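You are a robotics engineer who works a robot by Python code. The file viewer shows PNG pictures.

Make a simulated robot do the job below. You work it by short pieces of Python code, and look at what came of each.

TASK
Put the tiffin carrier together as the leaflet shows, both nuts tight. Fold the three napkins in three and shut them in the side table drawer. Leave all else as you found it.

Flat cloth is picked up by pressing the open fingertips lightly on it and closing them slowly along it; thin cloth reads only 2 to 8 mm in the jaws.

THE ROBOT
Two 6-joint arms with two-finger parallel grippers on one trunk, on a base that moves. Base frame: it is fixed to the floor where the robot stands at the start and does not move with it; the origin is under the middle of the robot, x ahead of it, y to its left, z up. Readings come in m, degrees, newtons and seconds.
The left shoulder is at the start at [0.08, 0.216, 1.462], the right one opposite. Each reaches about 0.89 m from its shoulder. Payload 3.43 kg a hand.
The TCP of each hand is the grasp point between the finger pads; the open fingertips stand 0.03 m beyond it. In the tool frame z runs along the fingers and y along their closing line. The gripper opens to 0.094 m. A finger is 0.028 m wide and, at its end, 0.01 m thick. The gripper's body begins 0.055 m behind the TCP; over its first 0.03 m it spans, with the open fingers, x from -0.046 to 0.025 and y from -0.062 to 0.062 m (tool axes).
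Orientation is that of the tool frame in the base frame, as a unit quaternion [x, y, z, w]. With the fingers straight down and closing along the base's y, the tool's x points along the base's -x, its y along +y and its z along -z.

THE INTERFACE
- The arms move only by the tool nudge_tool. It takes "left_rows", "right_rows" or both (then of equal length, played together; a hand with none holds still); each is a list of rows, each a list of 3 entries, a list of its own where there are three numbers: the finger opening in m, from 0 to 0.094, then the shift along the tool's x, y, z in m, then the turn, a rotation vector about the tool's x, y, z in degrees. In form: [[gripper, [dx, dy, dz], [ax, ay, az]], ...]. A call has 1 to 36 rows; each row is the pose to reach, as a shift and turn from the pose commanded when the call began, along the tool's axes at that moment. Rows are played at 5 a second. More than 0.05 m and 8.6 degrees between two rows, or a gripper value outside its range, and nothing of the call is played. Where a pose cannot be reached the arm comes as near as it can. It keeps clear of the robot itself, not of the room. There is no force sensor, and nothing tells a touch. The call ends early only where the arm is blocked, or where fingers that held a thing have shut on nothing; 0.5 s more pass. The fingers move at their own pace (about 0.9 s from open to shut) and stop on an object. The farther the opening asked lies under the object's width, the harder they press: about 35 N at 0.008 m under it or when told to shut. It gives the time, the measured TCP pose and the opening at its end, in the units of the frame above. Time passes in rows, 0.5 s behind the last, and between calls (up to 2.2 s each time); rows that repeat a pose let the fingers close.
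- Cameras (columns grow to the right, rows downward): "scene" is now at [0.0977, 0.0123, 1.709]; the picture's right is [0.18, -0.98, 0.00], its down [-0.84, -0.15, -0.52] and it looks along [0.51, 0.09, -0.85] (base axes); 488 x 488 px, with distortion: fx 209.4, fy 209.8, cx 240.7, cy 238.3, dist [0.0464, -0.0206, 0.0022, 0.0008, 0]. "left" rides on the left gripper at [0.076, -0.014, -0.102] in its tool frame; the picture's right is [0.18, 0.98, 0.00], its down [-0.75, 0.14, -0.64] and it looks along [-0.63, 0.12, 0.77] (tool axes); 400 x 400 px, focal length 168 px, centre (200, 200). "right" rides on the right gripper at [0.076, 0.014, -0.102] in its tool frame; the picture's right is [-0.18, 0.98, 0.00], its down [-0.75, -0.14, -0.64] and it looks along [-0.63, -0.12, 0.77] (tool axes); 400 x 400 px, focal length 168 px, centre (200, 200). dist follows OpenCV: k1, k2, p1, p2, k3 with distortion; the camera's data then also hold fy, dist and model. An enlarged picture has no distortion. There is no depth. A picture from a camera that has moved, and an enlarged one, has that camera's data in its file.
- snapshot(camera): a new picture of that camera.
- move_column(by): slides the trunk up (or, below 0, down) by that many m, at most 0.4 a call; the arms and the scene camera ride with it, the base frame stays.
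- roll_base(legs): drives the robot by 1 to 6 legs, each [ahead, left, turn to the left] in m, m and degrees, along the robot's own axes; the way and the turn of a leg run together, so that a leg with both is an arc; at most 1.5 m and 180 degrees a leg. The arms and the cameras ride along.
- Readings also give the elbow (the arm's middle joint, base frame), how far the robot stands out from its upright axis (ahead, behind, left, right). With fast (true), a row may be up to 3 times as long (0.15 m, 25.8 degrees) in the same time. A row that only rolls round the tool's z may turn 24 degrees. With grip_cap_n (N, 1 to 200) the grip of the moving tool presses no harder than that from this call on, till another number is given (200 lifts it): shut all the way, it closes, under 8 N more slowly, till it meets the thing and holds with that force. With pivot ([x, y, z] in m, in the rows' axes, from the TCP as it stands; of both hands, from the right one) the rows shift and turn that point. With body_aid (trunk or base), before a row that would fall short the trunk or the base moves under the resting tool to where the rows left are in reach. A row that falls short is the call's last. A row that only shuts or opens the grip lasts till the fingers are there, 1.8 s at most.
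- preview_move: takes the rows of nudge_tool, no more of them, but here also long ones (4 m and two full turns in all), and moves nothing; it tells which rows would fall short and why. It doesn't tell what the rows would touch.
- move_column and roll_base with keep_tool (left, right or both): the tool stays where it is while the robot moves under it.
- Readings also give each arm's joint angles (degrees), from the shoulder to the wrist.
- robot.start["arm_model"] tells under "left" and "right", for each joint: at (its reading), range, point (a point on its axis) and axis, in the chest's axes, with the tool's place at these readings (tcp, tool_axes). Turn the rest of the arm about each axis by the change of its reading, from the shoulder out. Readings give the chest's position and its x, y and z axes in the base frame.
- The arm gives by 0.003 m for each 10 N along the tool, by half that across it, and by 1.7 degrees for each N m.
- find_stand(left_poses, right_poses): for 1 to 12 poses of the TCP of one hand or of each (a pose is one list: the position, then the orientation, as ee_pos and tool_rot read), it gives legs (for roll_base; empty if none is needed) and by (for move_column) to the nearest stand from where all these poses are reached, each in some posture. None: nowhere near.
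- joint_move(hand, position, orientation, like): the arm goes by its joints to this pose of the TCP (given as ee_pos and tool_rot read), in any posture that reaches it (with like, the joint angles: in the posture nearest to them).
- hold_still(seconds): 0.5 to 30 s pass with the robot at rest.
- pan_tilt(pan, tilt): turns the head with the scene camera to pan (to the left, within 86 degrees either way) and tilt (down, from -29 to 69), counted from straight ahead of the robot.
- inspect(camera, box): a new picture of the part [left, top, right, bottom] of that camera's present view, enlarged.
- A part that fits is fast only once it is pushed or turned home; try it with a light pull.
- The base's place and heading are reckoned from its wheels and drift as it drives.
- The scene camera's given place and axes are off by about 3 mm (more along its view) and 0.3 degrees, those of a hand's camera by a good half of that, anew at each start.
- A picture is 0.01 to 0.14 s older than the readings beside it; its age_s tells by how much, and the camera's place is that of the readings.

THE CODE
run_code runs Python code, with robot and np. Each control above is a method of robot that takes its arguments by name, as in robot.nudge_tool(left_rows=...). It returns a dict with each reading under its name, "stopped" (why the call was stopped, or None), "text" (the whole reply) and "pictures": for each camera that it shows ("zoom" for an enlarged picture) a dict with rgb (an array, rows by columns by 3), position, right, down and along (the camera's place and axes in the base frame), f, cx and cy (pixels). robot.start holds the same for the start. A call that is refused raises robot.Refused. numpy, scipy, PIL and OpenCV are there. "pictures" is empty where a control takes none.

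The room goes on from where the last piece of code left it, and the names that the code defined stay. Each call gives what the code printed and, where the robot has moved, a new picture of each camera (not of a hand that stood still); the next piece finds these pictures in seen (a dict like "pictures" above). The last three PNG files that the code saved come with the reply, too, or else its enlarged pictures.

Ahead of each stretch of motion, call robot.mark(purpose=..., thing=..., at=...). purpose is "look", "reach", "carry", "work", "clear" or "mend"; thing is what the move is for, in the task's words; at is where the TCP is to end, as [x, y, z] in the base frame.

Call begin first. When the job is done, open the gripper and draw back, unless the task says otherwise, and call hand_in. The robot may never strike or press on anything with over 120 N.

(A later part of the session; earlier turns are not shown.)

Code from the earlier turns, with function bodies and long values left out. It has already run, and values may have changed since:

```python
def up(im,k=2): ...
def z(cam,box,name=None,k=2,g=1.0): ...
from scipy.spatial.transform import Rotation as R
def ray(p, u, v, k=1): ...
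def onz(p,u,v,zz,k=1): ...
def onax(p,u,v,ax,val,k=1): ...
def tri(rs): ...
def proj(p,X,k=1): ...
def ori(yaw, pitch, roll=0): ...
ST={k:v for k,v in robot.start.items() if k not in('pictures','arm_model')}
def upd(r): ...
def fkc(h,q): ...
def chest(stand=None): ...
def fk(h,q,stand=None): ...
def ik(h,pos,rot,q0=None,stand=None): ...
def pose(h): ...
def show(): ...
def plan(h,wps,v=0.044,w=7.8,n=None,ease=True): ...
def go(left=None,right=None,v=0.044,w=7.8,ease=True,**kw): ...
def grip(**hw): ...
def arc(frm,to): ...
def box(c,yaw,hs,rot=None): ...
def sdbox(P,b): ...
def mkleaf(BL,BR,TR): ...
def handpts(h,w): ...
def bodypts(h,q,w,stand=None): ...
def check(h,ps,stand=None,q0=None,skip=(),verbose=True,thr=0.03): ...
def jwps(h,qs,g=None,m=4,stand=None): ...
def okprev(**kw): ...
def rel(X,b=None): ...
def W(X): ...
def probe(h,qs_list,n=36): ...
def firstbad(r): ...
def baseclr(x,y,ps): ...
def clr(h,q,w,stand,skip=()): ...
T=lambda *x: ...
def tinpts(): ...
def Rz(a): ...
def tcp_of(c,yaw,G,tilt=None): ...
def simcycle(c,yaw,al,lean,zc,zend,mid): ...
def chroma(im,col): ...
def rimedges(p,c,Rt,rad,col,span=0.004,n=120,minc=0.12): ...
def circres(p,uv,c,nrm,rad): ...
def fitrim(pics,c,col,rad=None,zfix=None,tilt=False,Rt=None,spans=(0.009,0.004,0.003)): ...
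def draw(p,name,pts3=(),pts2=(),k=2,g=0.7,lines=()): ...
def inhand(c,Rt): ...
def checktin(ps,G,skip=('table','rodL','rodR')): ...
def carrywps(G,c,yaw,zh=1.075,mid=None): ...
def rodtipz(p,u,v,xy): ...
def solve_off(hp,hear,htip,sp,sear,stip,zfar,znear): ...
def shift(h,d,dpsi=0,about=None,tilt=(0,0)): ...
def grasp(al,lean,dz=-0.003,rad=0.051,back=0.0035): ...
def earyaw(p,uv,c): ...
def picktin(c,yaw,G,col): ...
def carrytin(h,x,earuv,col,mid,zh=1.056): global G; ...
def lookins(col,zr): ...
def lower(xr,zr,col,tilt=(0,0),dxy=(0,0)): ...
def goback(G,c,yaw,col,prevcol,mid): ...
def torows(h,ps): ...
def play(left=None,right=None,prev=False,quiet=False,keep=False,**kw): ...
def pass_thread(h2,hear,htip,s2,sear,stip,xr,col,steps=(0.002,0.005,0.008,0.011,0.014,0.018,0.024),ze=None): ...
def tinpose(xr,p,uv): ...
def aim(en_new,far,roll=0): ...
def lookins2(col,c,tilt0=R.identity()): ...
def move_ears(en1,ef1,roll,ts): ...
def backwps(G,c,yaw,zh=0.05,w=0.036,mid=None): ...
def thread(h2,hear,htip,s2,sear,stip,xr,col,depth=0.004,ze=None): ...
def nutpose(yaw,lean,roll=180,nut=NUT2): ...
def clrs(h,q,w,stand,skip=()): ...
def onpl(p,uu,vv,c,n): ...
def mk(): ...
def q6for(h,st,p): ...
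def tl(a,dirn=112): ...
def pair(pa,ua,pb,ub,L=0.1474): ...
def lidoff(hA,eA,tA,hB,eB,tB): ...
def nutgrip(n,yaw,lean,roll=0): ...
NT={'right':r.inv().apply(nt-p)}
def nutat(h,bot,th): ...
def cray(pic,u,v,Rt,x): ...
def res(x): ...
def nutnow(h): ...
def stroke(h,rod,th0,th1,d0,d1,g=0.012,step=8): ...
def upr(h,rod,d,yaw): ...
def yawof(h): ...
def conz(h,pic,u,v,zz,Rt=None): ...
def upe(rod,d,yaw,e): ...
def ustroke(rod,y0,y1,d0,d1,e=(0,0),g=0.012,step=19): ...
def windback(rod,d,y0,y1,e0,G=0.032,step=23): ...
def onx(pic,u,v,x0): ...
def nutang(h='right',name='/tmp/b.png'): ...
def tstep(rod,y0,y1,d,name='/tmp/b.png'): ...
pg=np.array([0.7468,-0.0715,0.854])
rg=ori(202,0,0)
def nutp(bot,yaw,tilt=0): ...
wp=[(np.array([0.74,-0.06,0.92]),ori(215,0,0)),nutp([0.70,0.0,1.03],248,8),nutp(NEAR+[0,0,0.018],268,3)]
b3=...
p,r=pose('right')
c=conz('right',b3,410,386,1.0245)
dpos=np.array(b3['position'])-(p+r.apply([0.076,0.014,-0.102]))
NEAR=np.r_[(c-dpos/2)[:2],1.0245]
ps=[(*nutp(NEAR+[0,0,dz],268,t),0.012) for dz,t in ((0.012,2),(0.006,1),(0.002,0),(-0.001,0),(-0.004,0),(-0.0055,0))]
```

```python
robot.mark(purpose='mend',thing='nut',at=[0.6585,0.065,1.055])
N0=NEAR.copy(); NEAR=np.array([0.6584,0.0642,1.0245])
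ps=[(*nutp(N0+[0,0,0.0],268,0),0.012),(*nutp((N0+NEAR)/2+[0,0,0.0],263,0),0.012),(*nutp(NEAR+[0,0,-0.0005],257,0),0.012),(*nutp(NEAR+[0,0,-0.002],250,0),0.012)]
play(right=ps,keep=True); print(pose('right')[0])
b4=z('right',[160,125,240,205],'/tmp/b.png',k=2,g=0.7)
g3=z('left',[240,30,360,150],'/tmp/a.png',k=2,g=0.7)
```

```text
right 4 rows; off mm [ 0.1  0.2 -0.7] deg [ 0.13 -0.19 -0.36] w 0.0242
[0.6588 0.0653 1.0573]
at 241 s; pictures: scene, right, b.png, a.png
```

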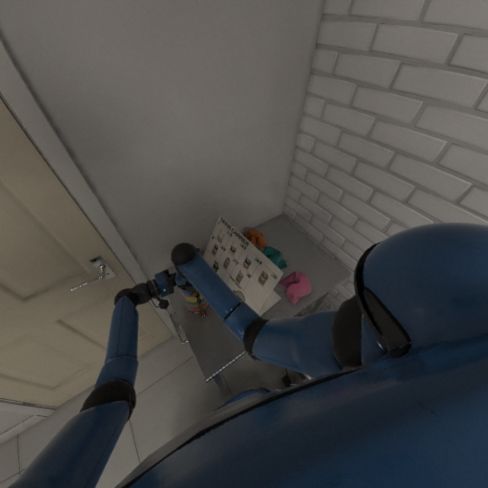

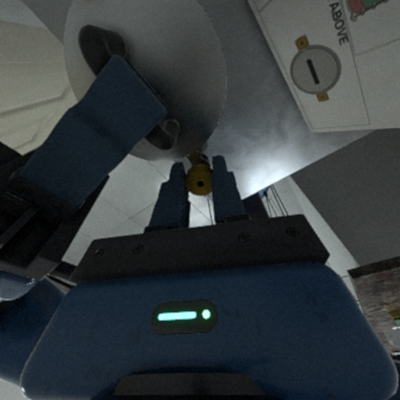

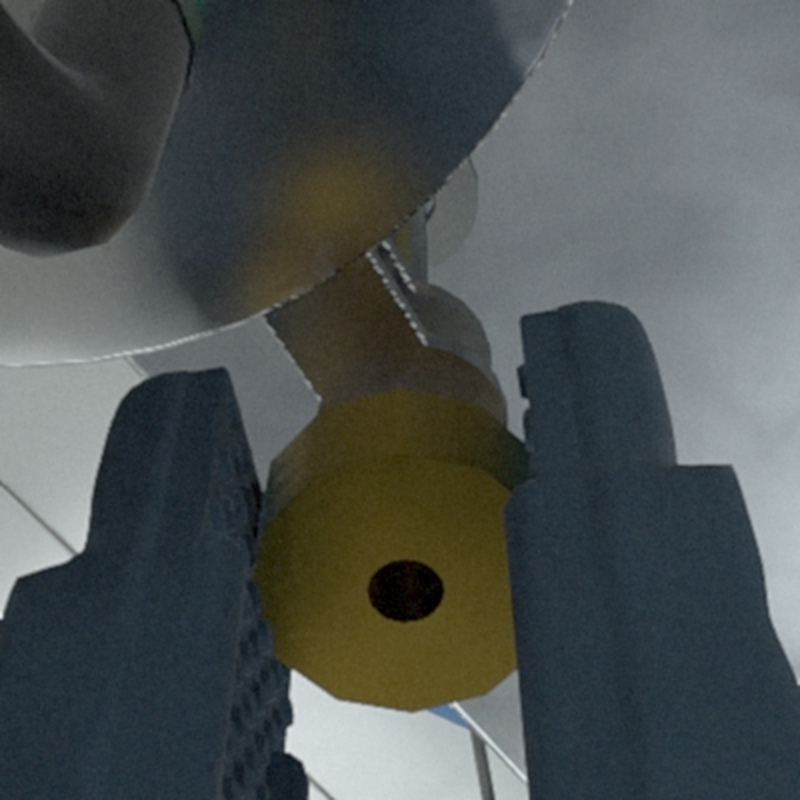

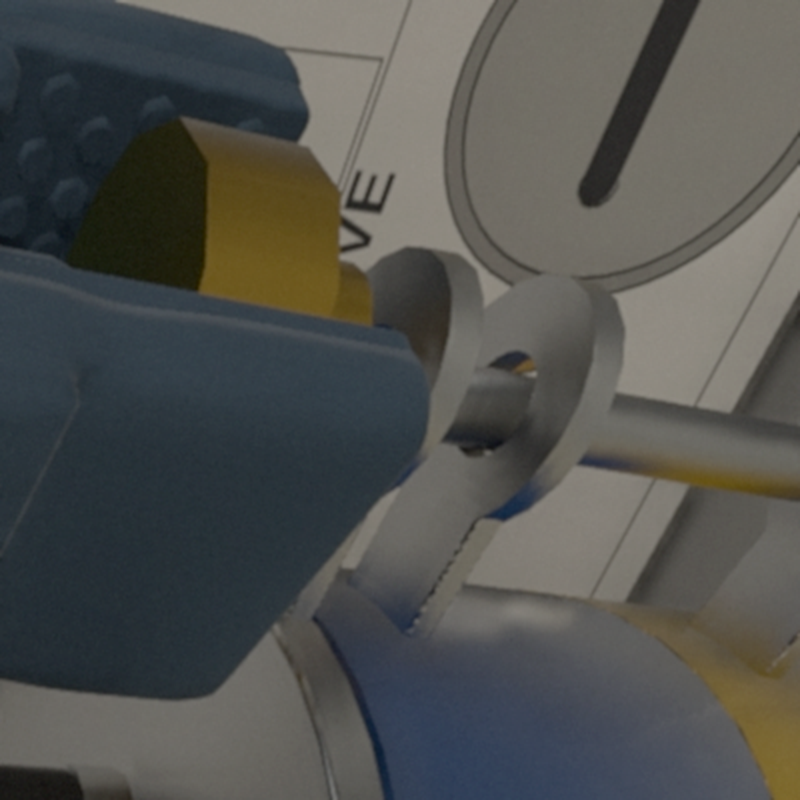

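```python
robot.mark(purpose='work',thing='nut',at=[0.6585,0.065,1.051])
NE=np.array([0.6585,0.0643,1.0245-0.0005]); E=(-0.001,0)
ps=[(*upe(NE,dd,yw,E),0.012) for dd,yw in ((0.004,243),(0.006,235),(0.0075,227),(0.0085,219))]+ustroke(NE,219,100,0.0085,0.009,E,step=18)
rest=ustroke(NE,100,-56,0.009,0.0096,E,step=18)
if okprev(right=ps+rest):
    play(right=ps,keep=True); print(pose('right')[0],pose('left')[0])
    nutang(); g3=z('left',[240,30,360,150],'/tmp/a.png',k=2,g=0.7)
```

```text
20 rows: every row is in reach
right 11 rows; off mm [-0.4 -2.6  0.9] deg [-0.09  0.07 -0.02] w 0.0242
[0.6583 0.0607 1.0519] [0.6425 0.1335 1.0625]
at 244 s; pictures: scene, right, b.png, a.png
```

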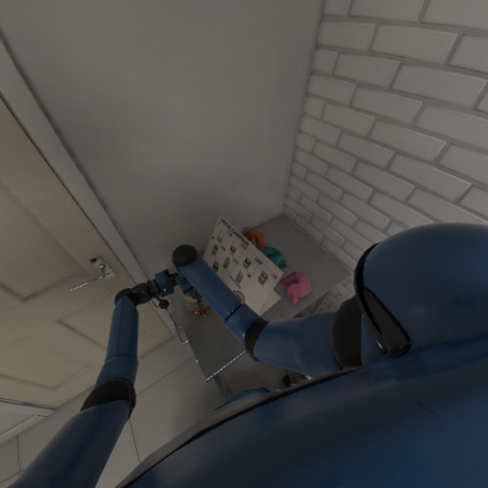

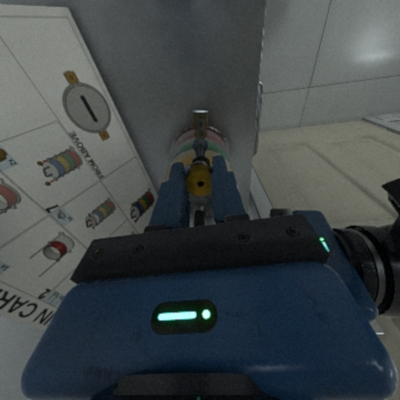

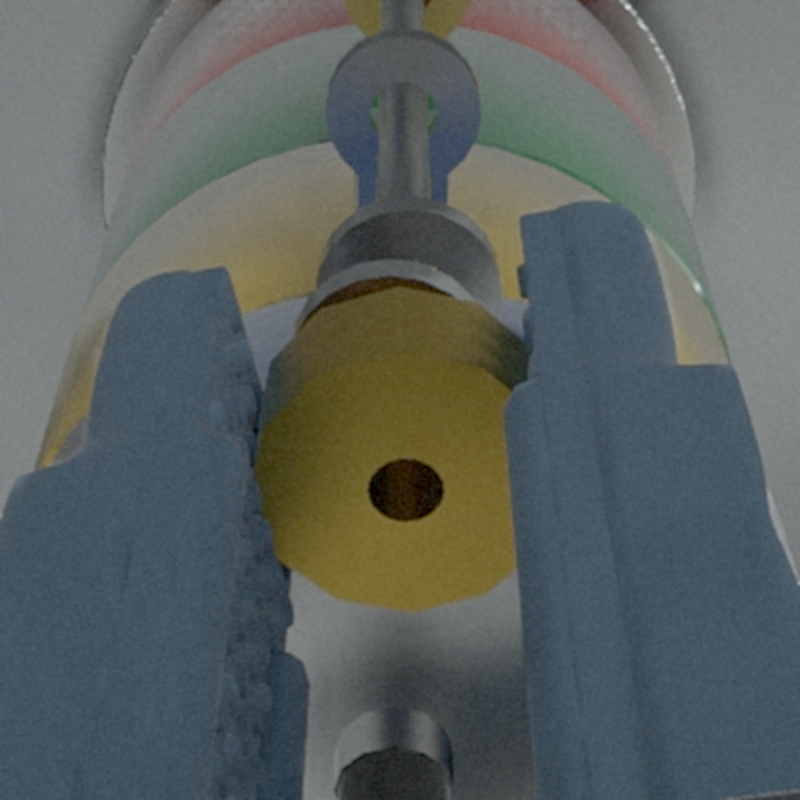

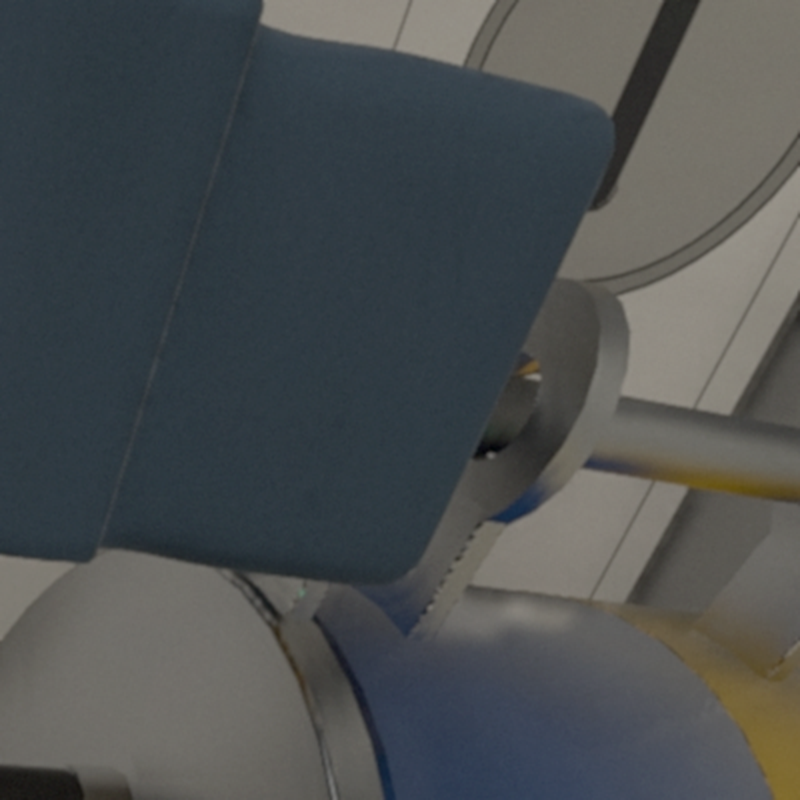

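```python
NE=np.array([0.6582,0.0631,1.024]); E=(-0.0022,0)
ps=[(*upe(NE,0.009,93,E),0.012)]+ustroke(NE,93,-56,0.009,0.0095,E,step=15)
play(right=ps,keep=True); print(pose('right')[0],pose('left')[0],ST['right_joint angles'])
nutang(); g3=z('left',[240,30,360,150],'/tmp/a.png',k=2,g=0.7)
```

```text
right 11 rows; off mm [-0.6  0.2  0.9] deg [ 0.1  -0.05  0.05] w 0.0242
[0.6564 0.0651 1.0514] [0.6424 0.1335 1.0625] [-17.4, 18.2, 0.0, 93.4, 0.0, -111.5, 166.3]
at 247 s; pictures: scene, right, b.png, a.png
```

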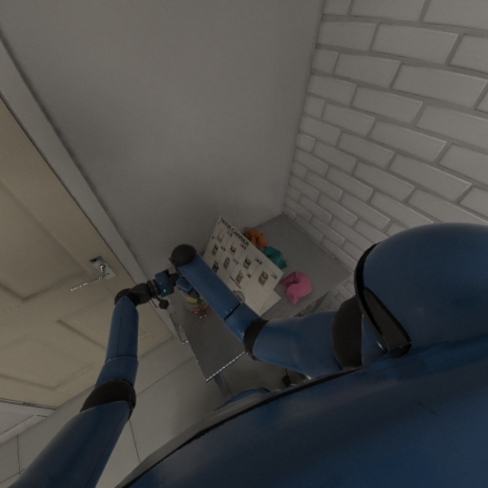

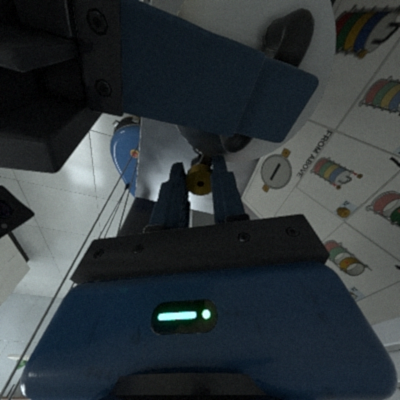

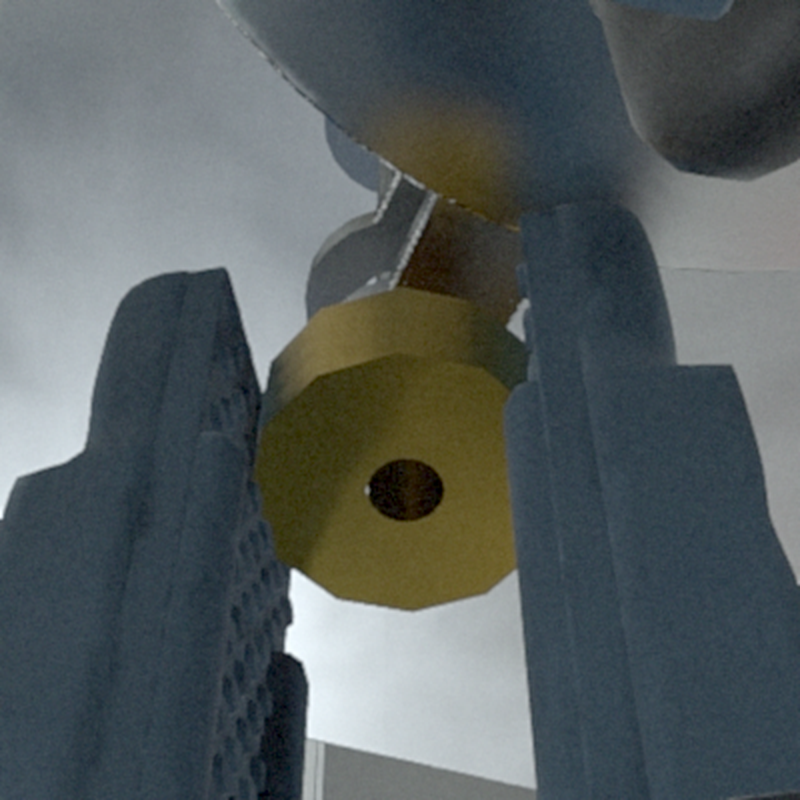

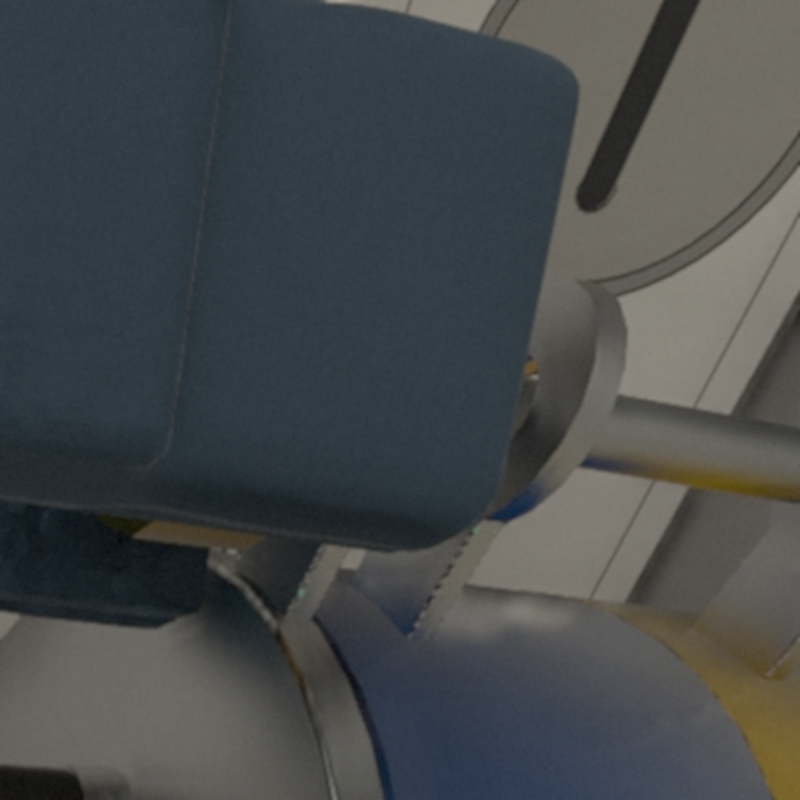

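```python
NE=np.array([0.6579,0.0633,1.0245]); E=(0,0); d=0.0092
play(right=windback(NE,d,-56,274,E),keep=True); grip(right=0.012); print(pose('right')[0])
play(right=ustroke(NE,274,215,d,d+0.0002,E,step=20),keep=True); print(pose('right')[0])
g3=z('left',[240,30,360,150],'/tmp/a.png',k=2,g=0.7); nutang(name='/tmp/c.png')
```

```text
right 18 rows; off mm [ 0.2 -0.9  0.2] deg [ 0.08 -0.08 -0.03] w 0.0324
{'right': 0.0257} None
[0.6579 0.0622 1.0514]
right 3 rows; off mm [-0.8 -0.6  0.2] deg [-0.18 -0.18  0.17] w 0.0257
[0.6571 0.0627 1.0513]
at 253 s; pictures: scene, right, a.png, c.png
```

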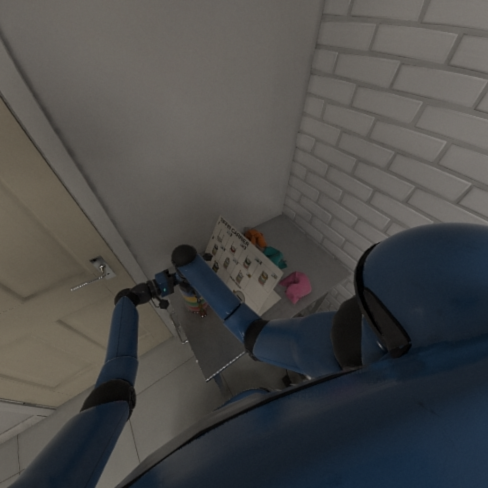

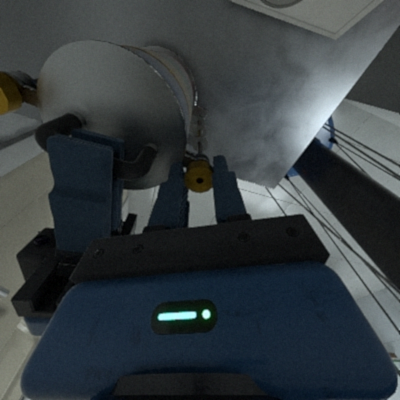

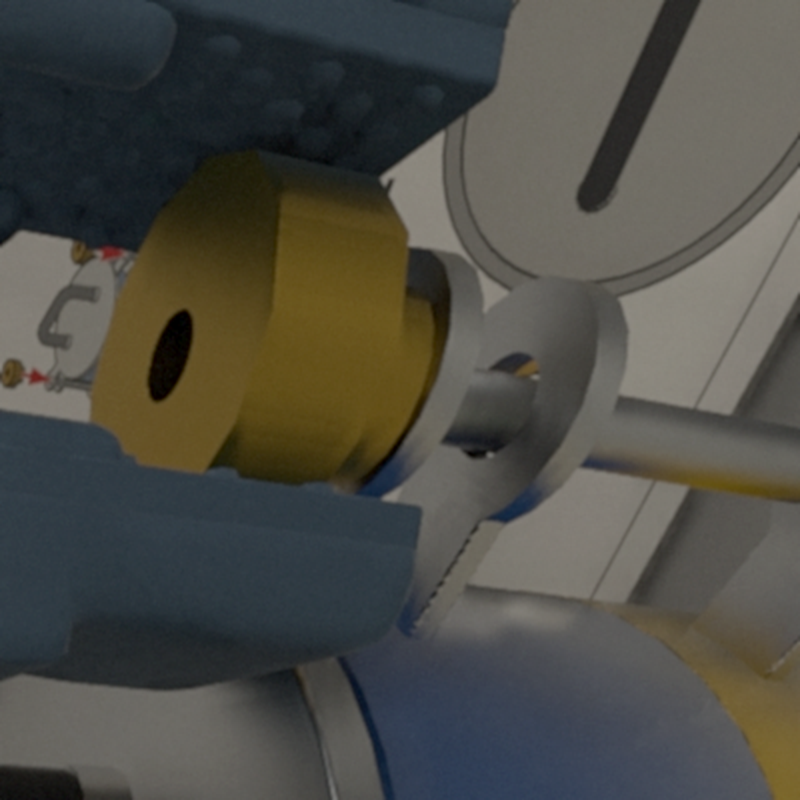

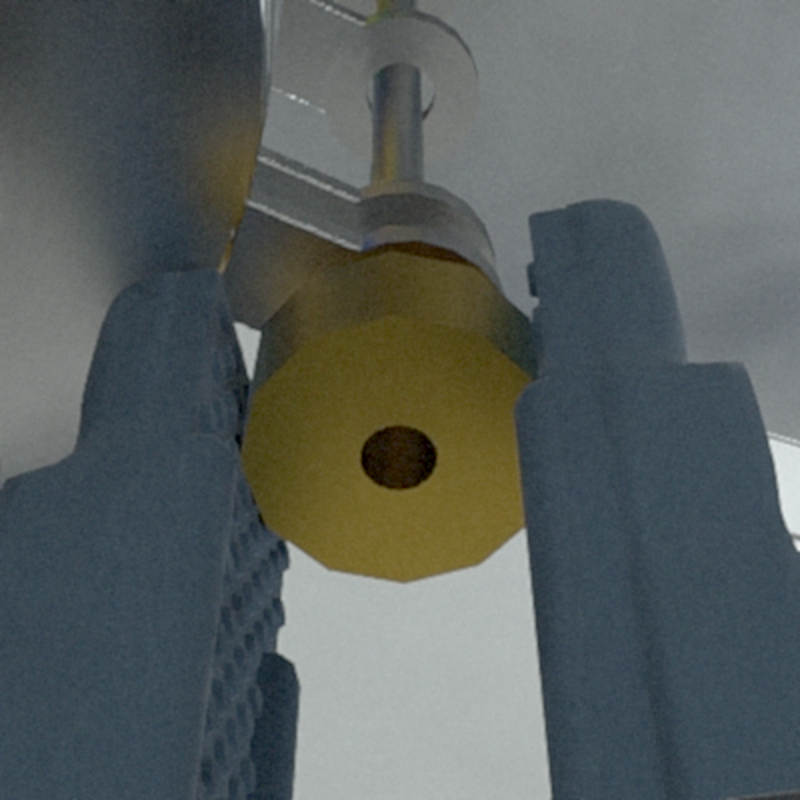

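```python
E=(0.0008,0); NE=np.array([0.6578,0.0632,1.0245])
ps=[(*upe(NE,0.0095,208,E),0.012)]+ustroke(NE,208,40,0.0095,0.010,E,step=19)
play(right=ps,keep=True); print(pose('right')[0],pose('left')[0])
g3=z('left',[240,30,360,150],'/tmp/a.png',k=2,g=0.7); nutang(name='/tmp/c.png')
```

```text
right 10 rows; off mm [ 0.2 -0.   0.3] deg [-0.08  0.22 -0.01] w 0.0257
[0.6586 0.0637 1.0508] [0.6425 0.1335 1.0624]
at 255 s; pictures: scene, right, a.png, c.png
```

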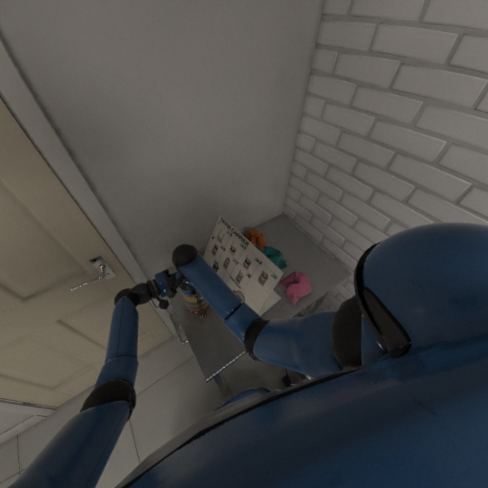

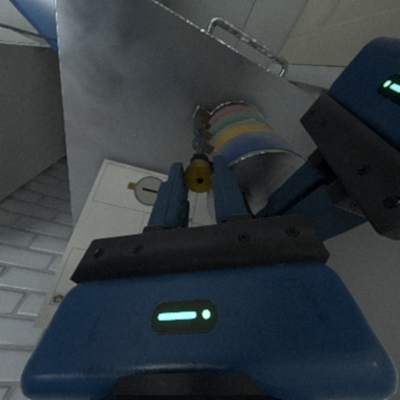

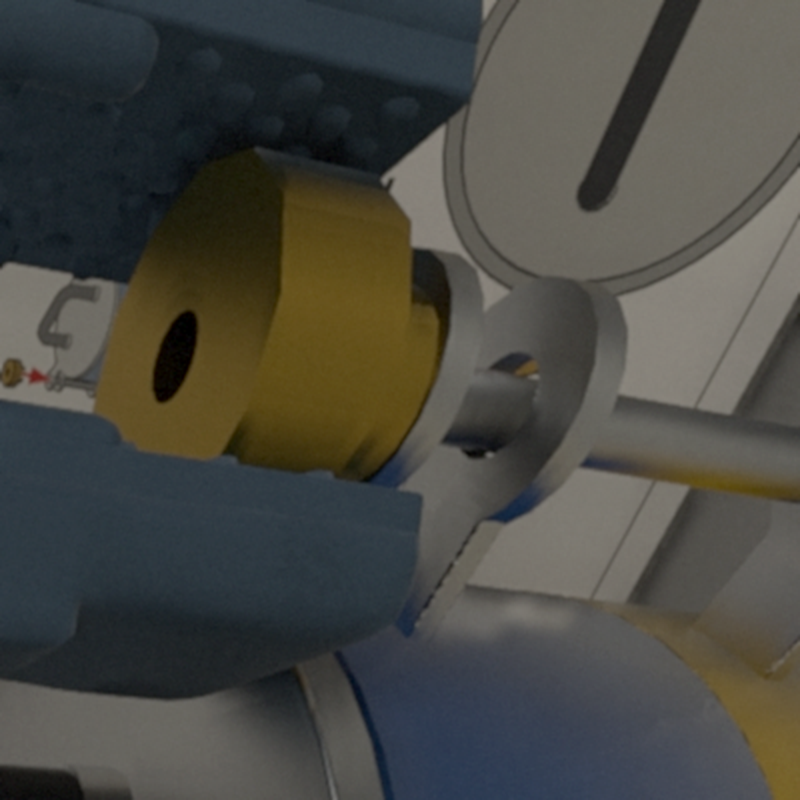

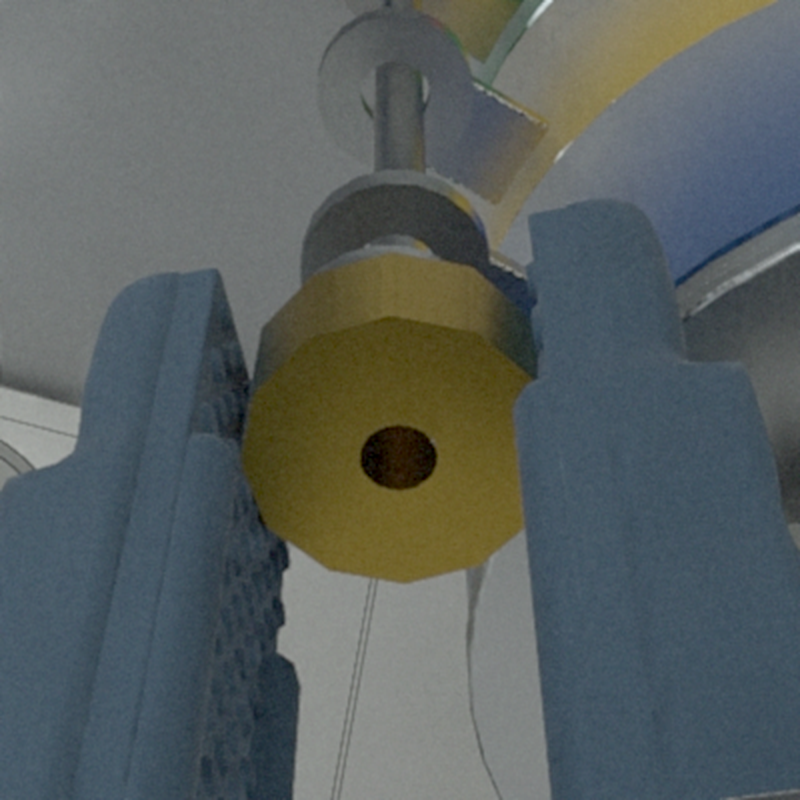

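```python
play(right=ustroke(NE,40,-55,0.010,0.0103,E,step=19),keep=True)
E=(0,0); d=0.0101
play(right=windback(NE,d,-55,275,E),keep=True); grip(right=0.0); print(pose('right')[0])
play(right=ustroke(NE,275,220,d,d+0.0002,E,g=0.0,step=20),keep=True); print(pose('right')[0])
g3=z('left',[240,30,360,150],'/tmp/a.png',k=2,g=0.7); nutang(name='/tmp/c.png')
```

```text
right 5 rows; off mm [ 0.  -0.   0.3] deg [-0.21 -0.15  0.08] w 0.0257
right 18 rows; off mm [-0.2 -0.3 -0.6] deg [-0.08 -0.08 -0.06] w 0.0316
{'right': 0.0257} None
[0.6577 0.0629 1.0507]
right 3 rows; off mm [-0.2 -0.2  0.3] deg [-0.22 -0.08 -0.01] w 0.0257
[0.6576 0.063  1.0505]
at 263 s; pictures: scene, right, a.png, c.png
```

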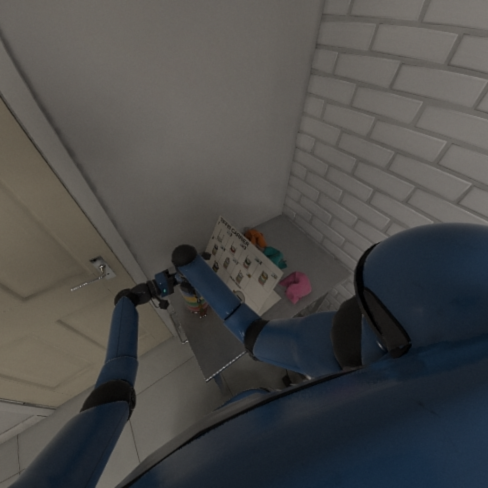

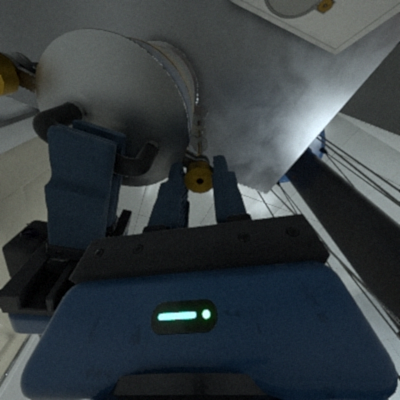

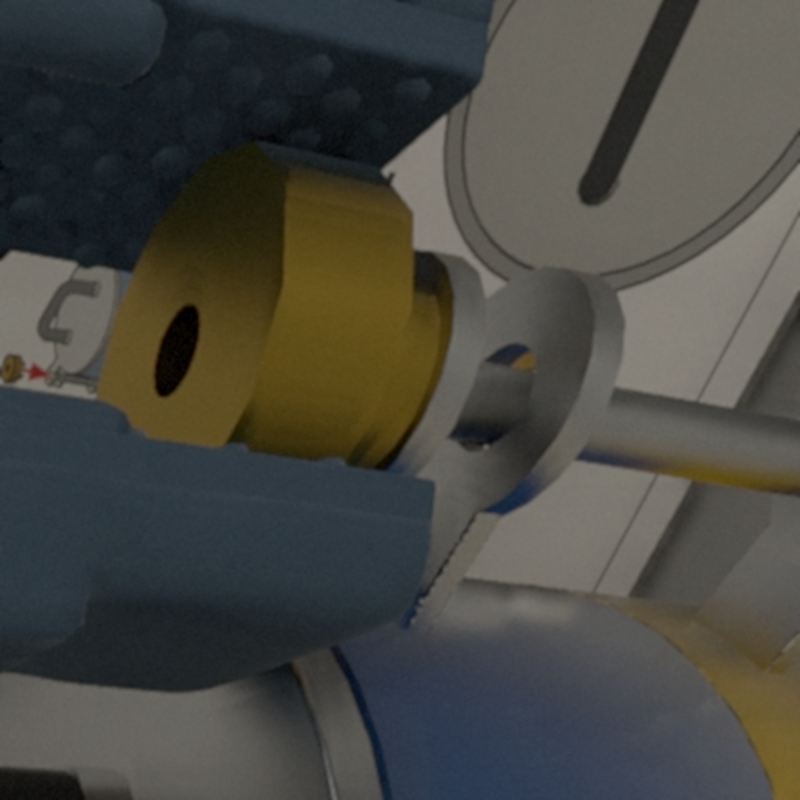

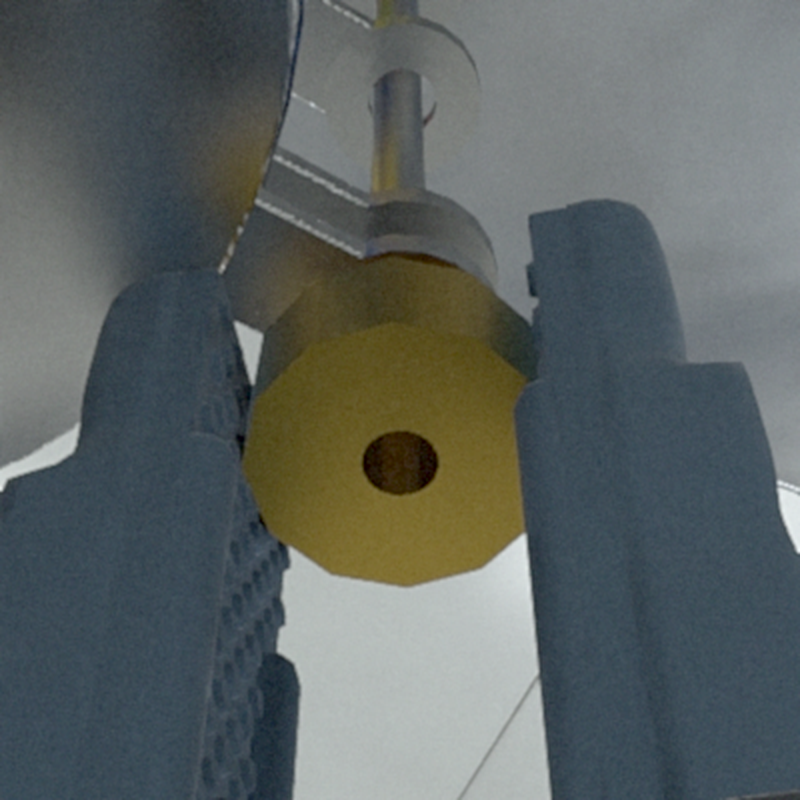

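```python
play(right=ustroke(NE,220,45,d+0.0002,d+0.0007,E,g=0.0,step=16),keep=True); print(pose('right')[0],pose('left')[0])
g3=z('left',[240,30,360,150],'/tmp/a.png',k=2,g=0.7); nutang(name='/tmp/c.png')
```

```text
right 11 rows; off mm [0.1 0.  0.4] deg [0.11 0.04 0.03] w 0.0257
[0.6579 0.0632 1.0501] [0.6421 0.1336 1.062 ]
at 265 s; pictures: scene, right, a.png, c.png
```

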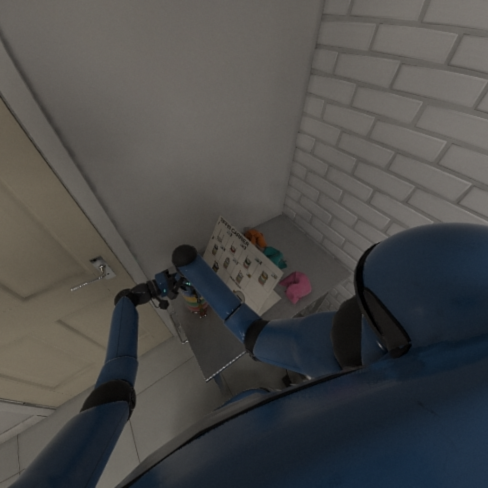

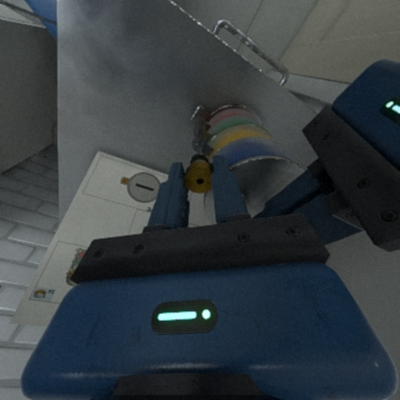

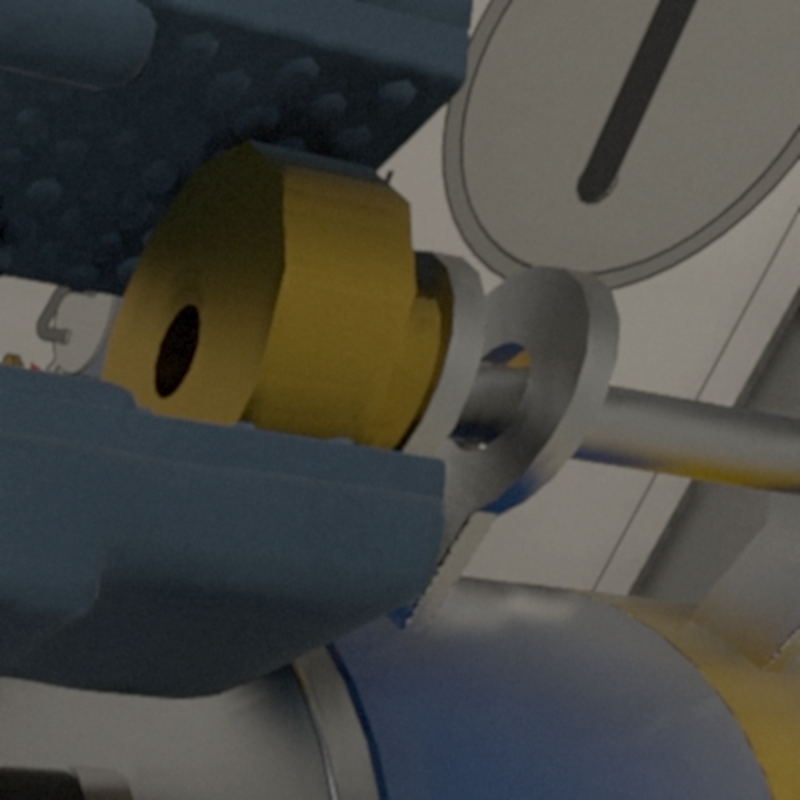

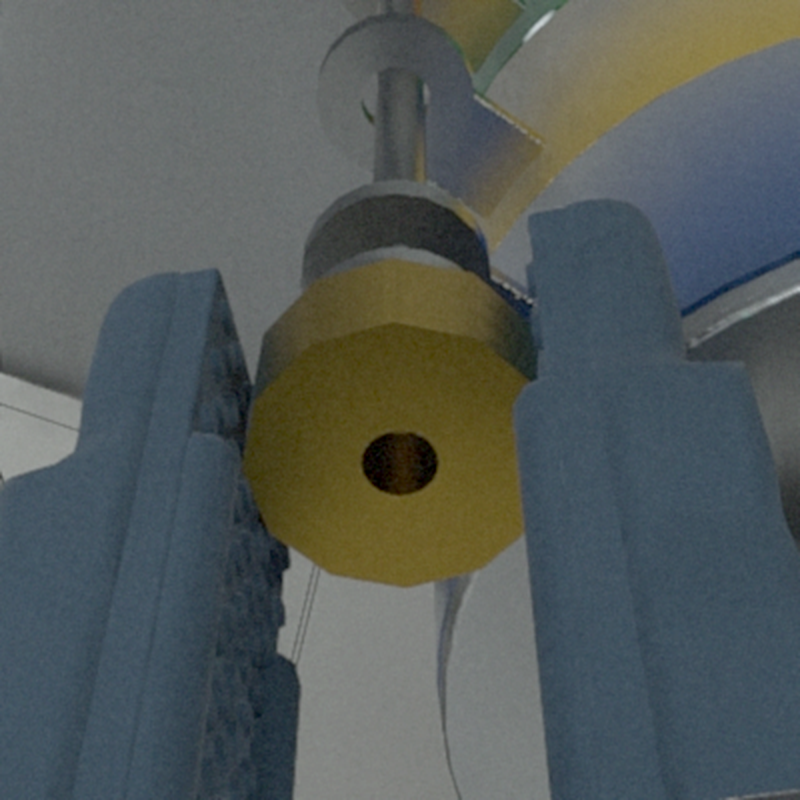

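```python
play(right=ustroke(NE,45,-55,d+0.0007,d+0.001,E,g=0.0,step=15),keep=True); print(pose('right')[0],pose('left')[0])
g3=z('left',[240,30,360,150],'/tmp/a.png',k=2,g=0.7); nutang(name='/tmp/c.png')
```

```text
right 7 rows; off mm [ 0.1 -0.3  0.4] deg [ 0.05  0.1  -0.03] w 0.0257
[0.6579 0.0629 1.0498] [0.642  0.1336 1.0619]
at 267 s; pictures: scene, right, a.png, c.png
```

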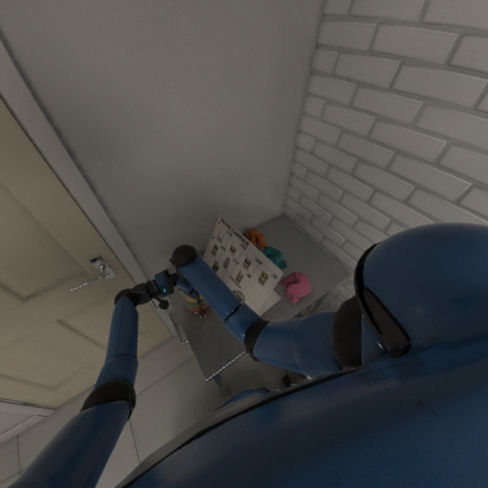

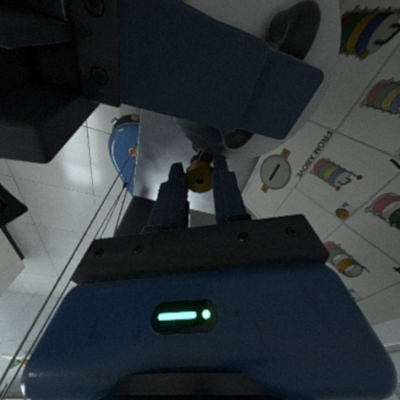

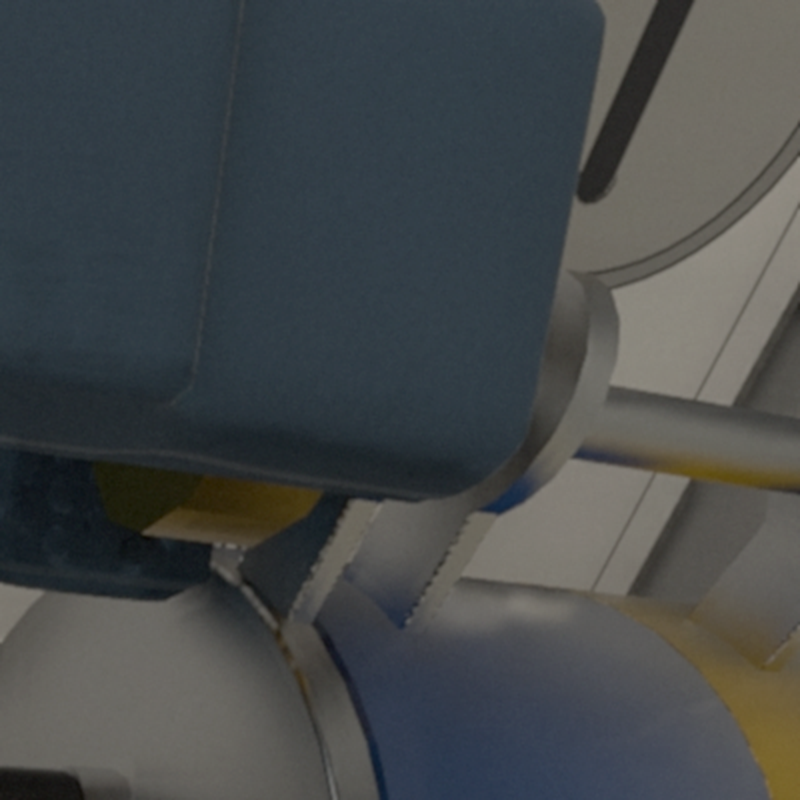

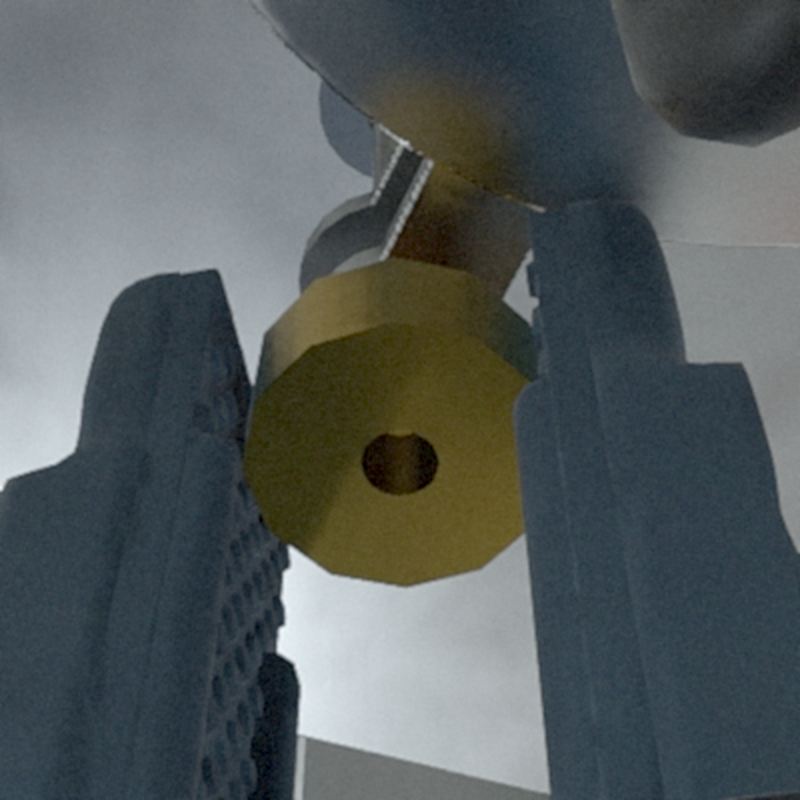

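```python
d=0.0110
play(right=windback(NE,d,-55,275,E),keep=True); grip(right=0.0); print(pose('right')[0],yawof('right'))
nutang(name='/tmp/b.png')
play(right=ustroke(NE,275,200,d,d+0.0002,E,g=0.0,step=15),keep=True); print(pose('right')[0],pose('left')[0])
g3=z('left',[240,30,360,150],'/tmp/a.png',k=2,g=0.7); nutang(name='/tmp/c.png')
```

```text
right 18 rows; off mm [-0.4 -0.1  0. ] deg [-0.08 -0.08 -0.06] w 0.0316
{'right': 0.0242} None
[0.6578 0.0631 1.0493] -85.05614519699697
right 5 rows; off mm [ 0.1  0.  -0.2] deg [-0.15  0.21  0.15] w 0.0242
[0.6579 0.0632 1.0491] [0.6418 0.1337 1.0618]
at 274 s; pictures: scene, right, b.png, a.png, c.png
```

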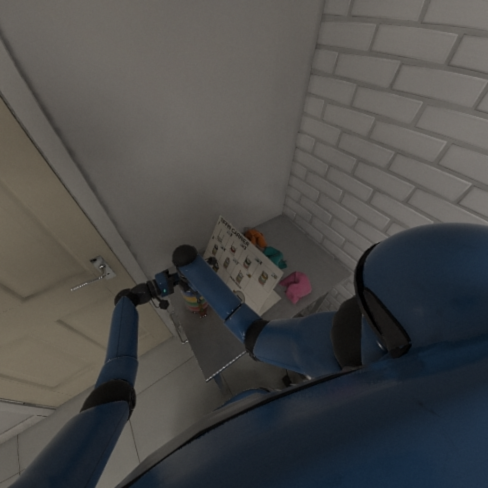

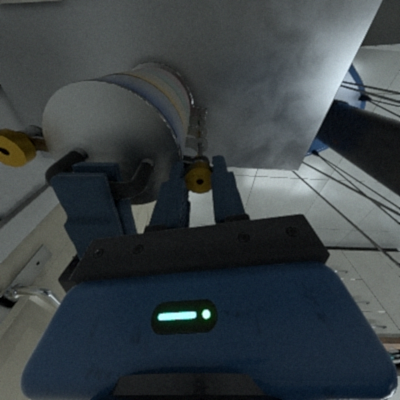

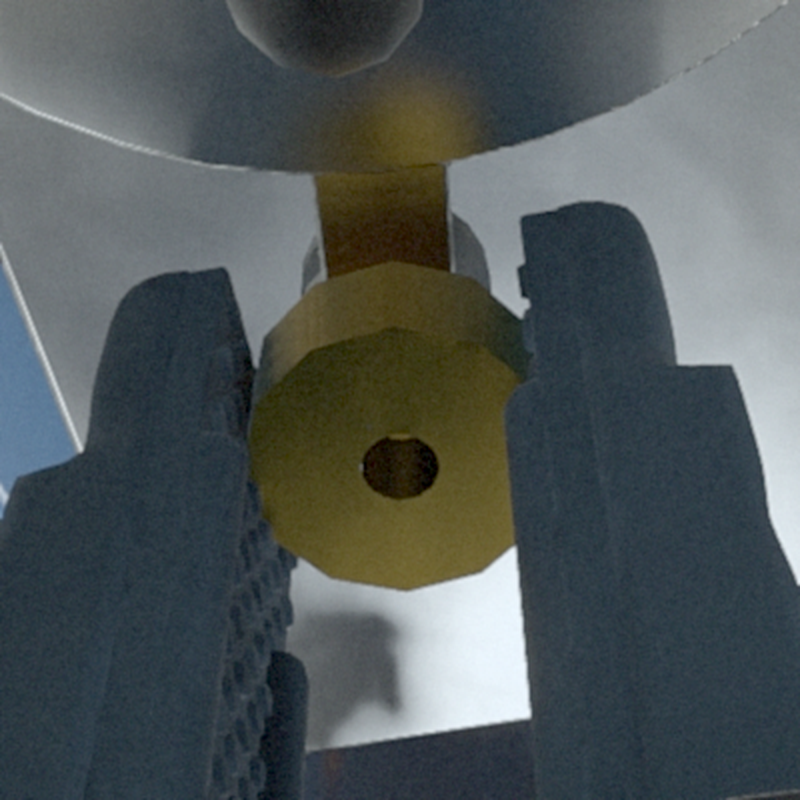

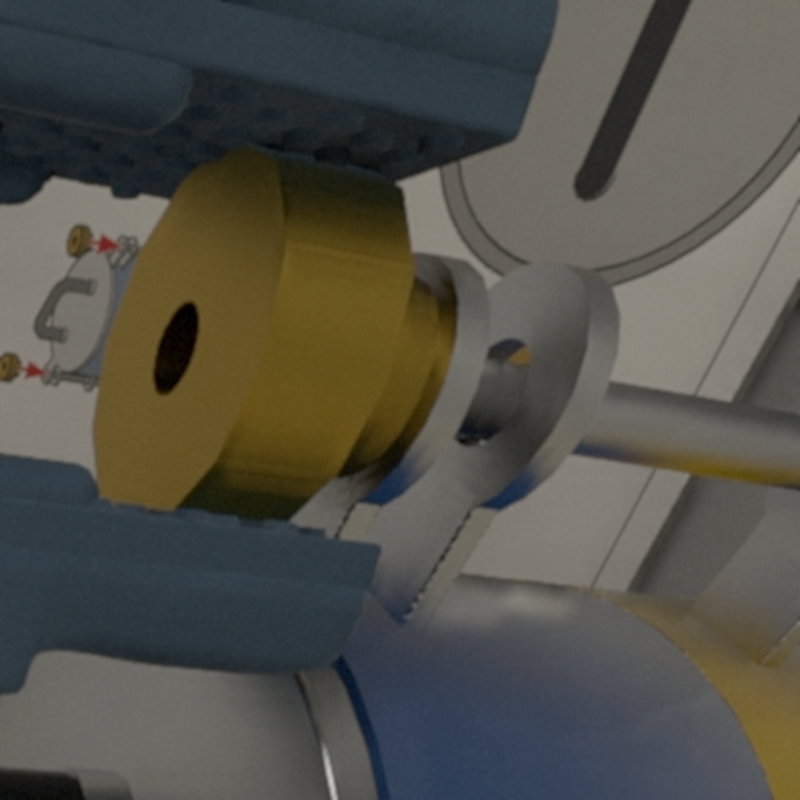

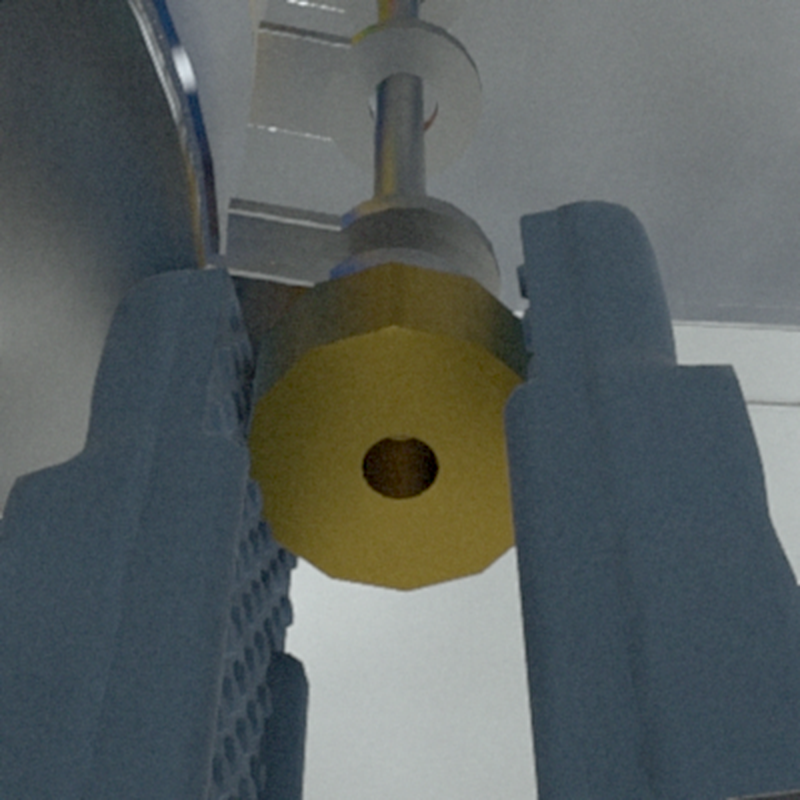

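```python
play(right=ustroke(NE,200,125,d+0.0002,d+0.0004,E,g=0.0,step=15),keep=True); print(pose('right')[0],pose('left')[0],ST['chest position'])
g3=z('left',[240,30,360,150],'/tmp/a.png',k=2,g=0.7); nutang(name='/tmp/c.png')
```

```text
right 5 rows; off mm [ 0.2  0.  -0.2] deg [-0.1   0.05  0.23] w 0.0242
[0.658  0.0632 1.0489] [0.6417 0.1334 1.0617] [0.6027, -0.4548, 1.5065]
at 276 s; pictures: scene, right, a.png, c.png
```

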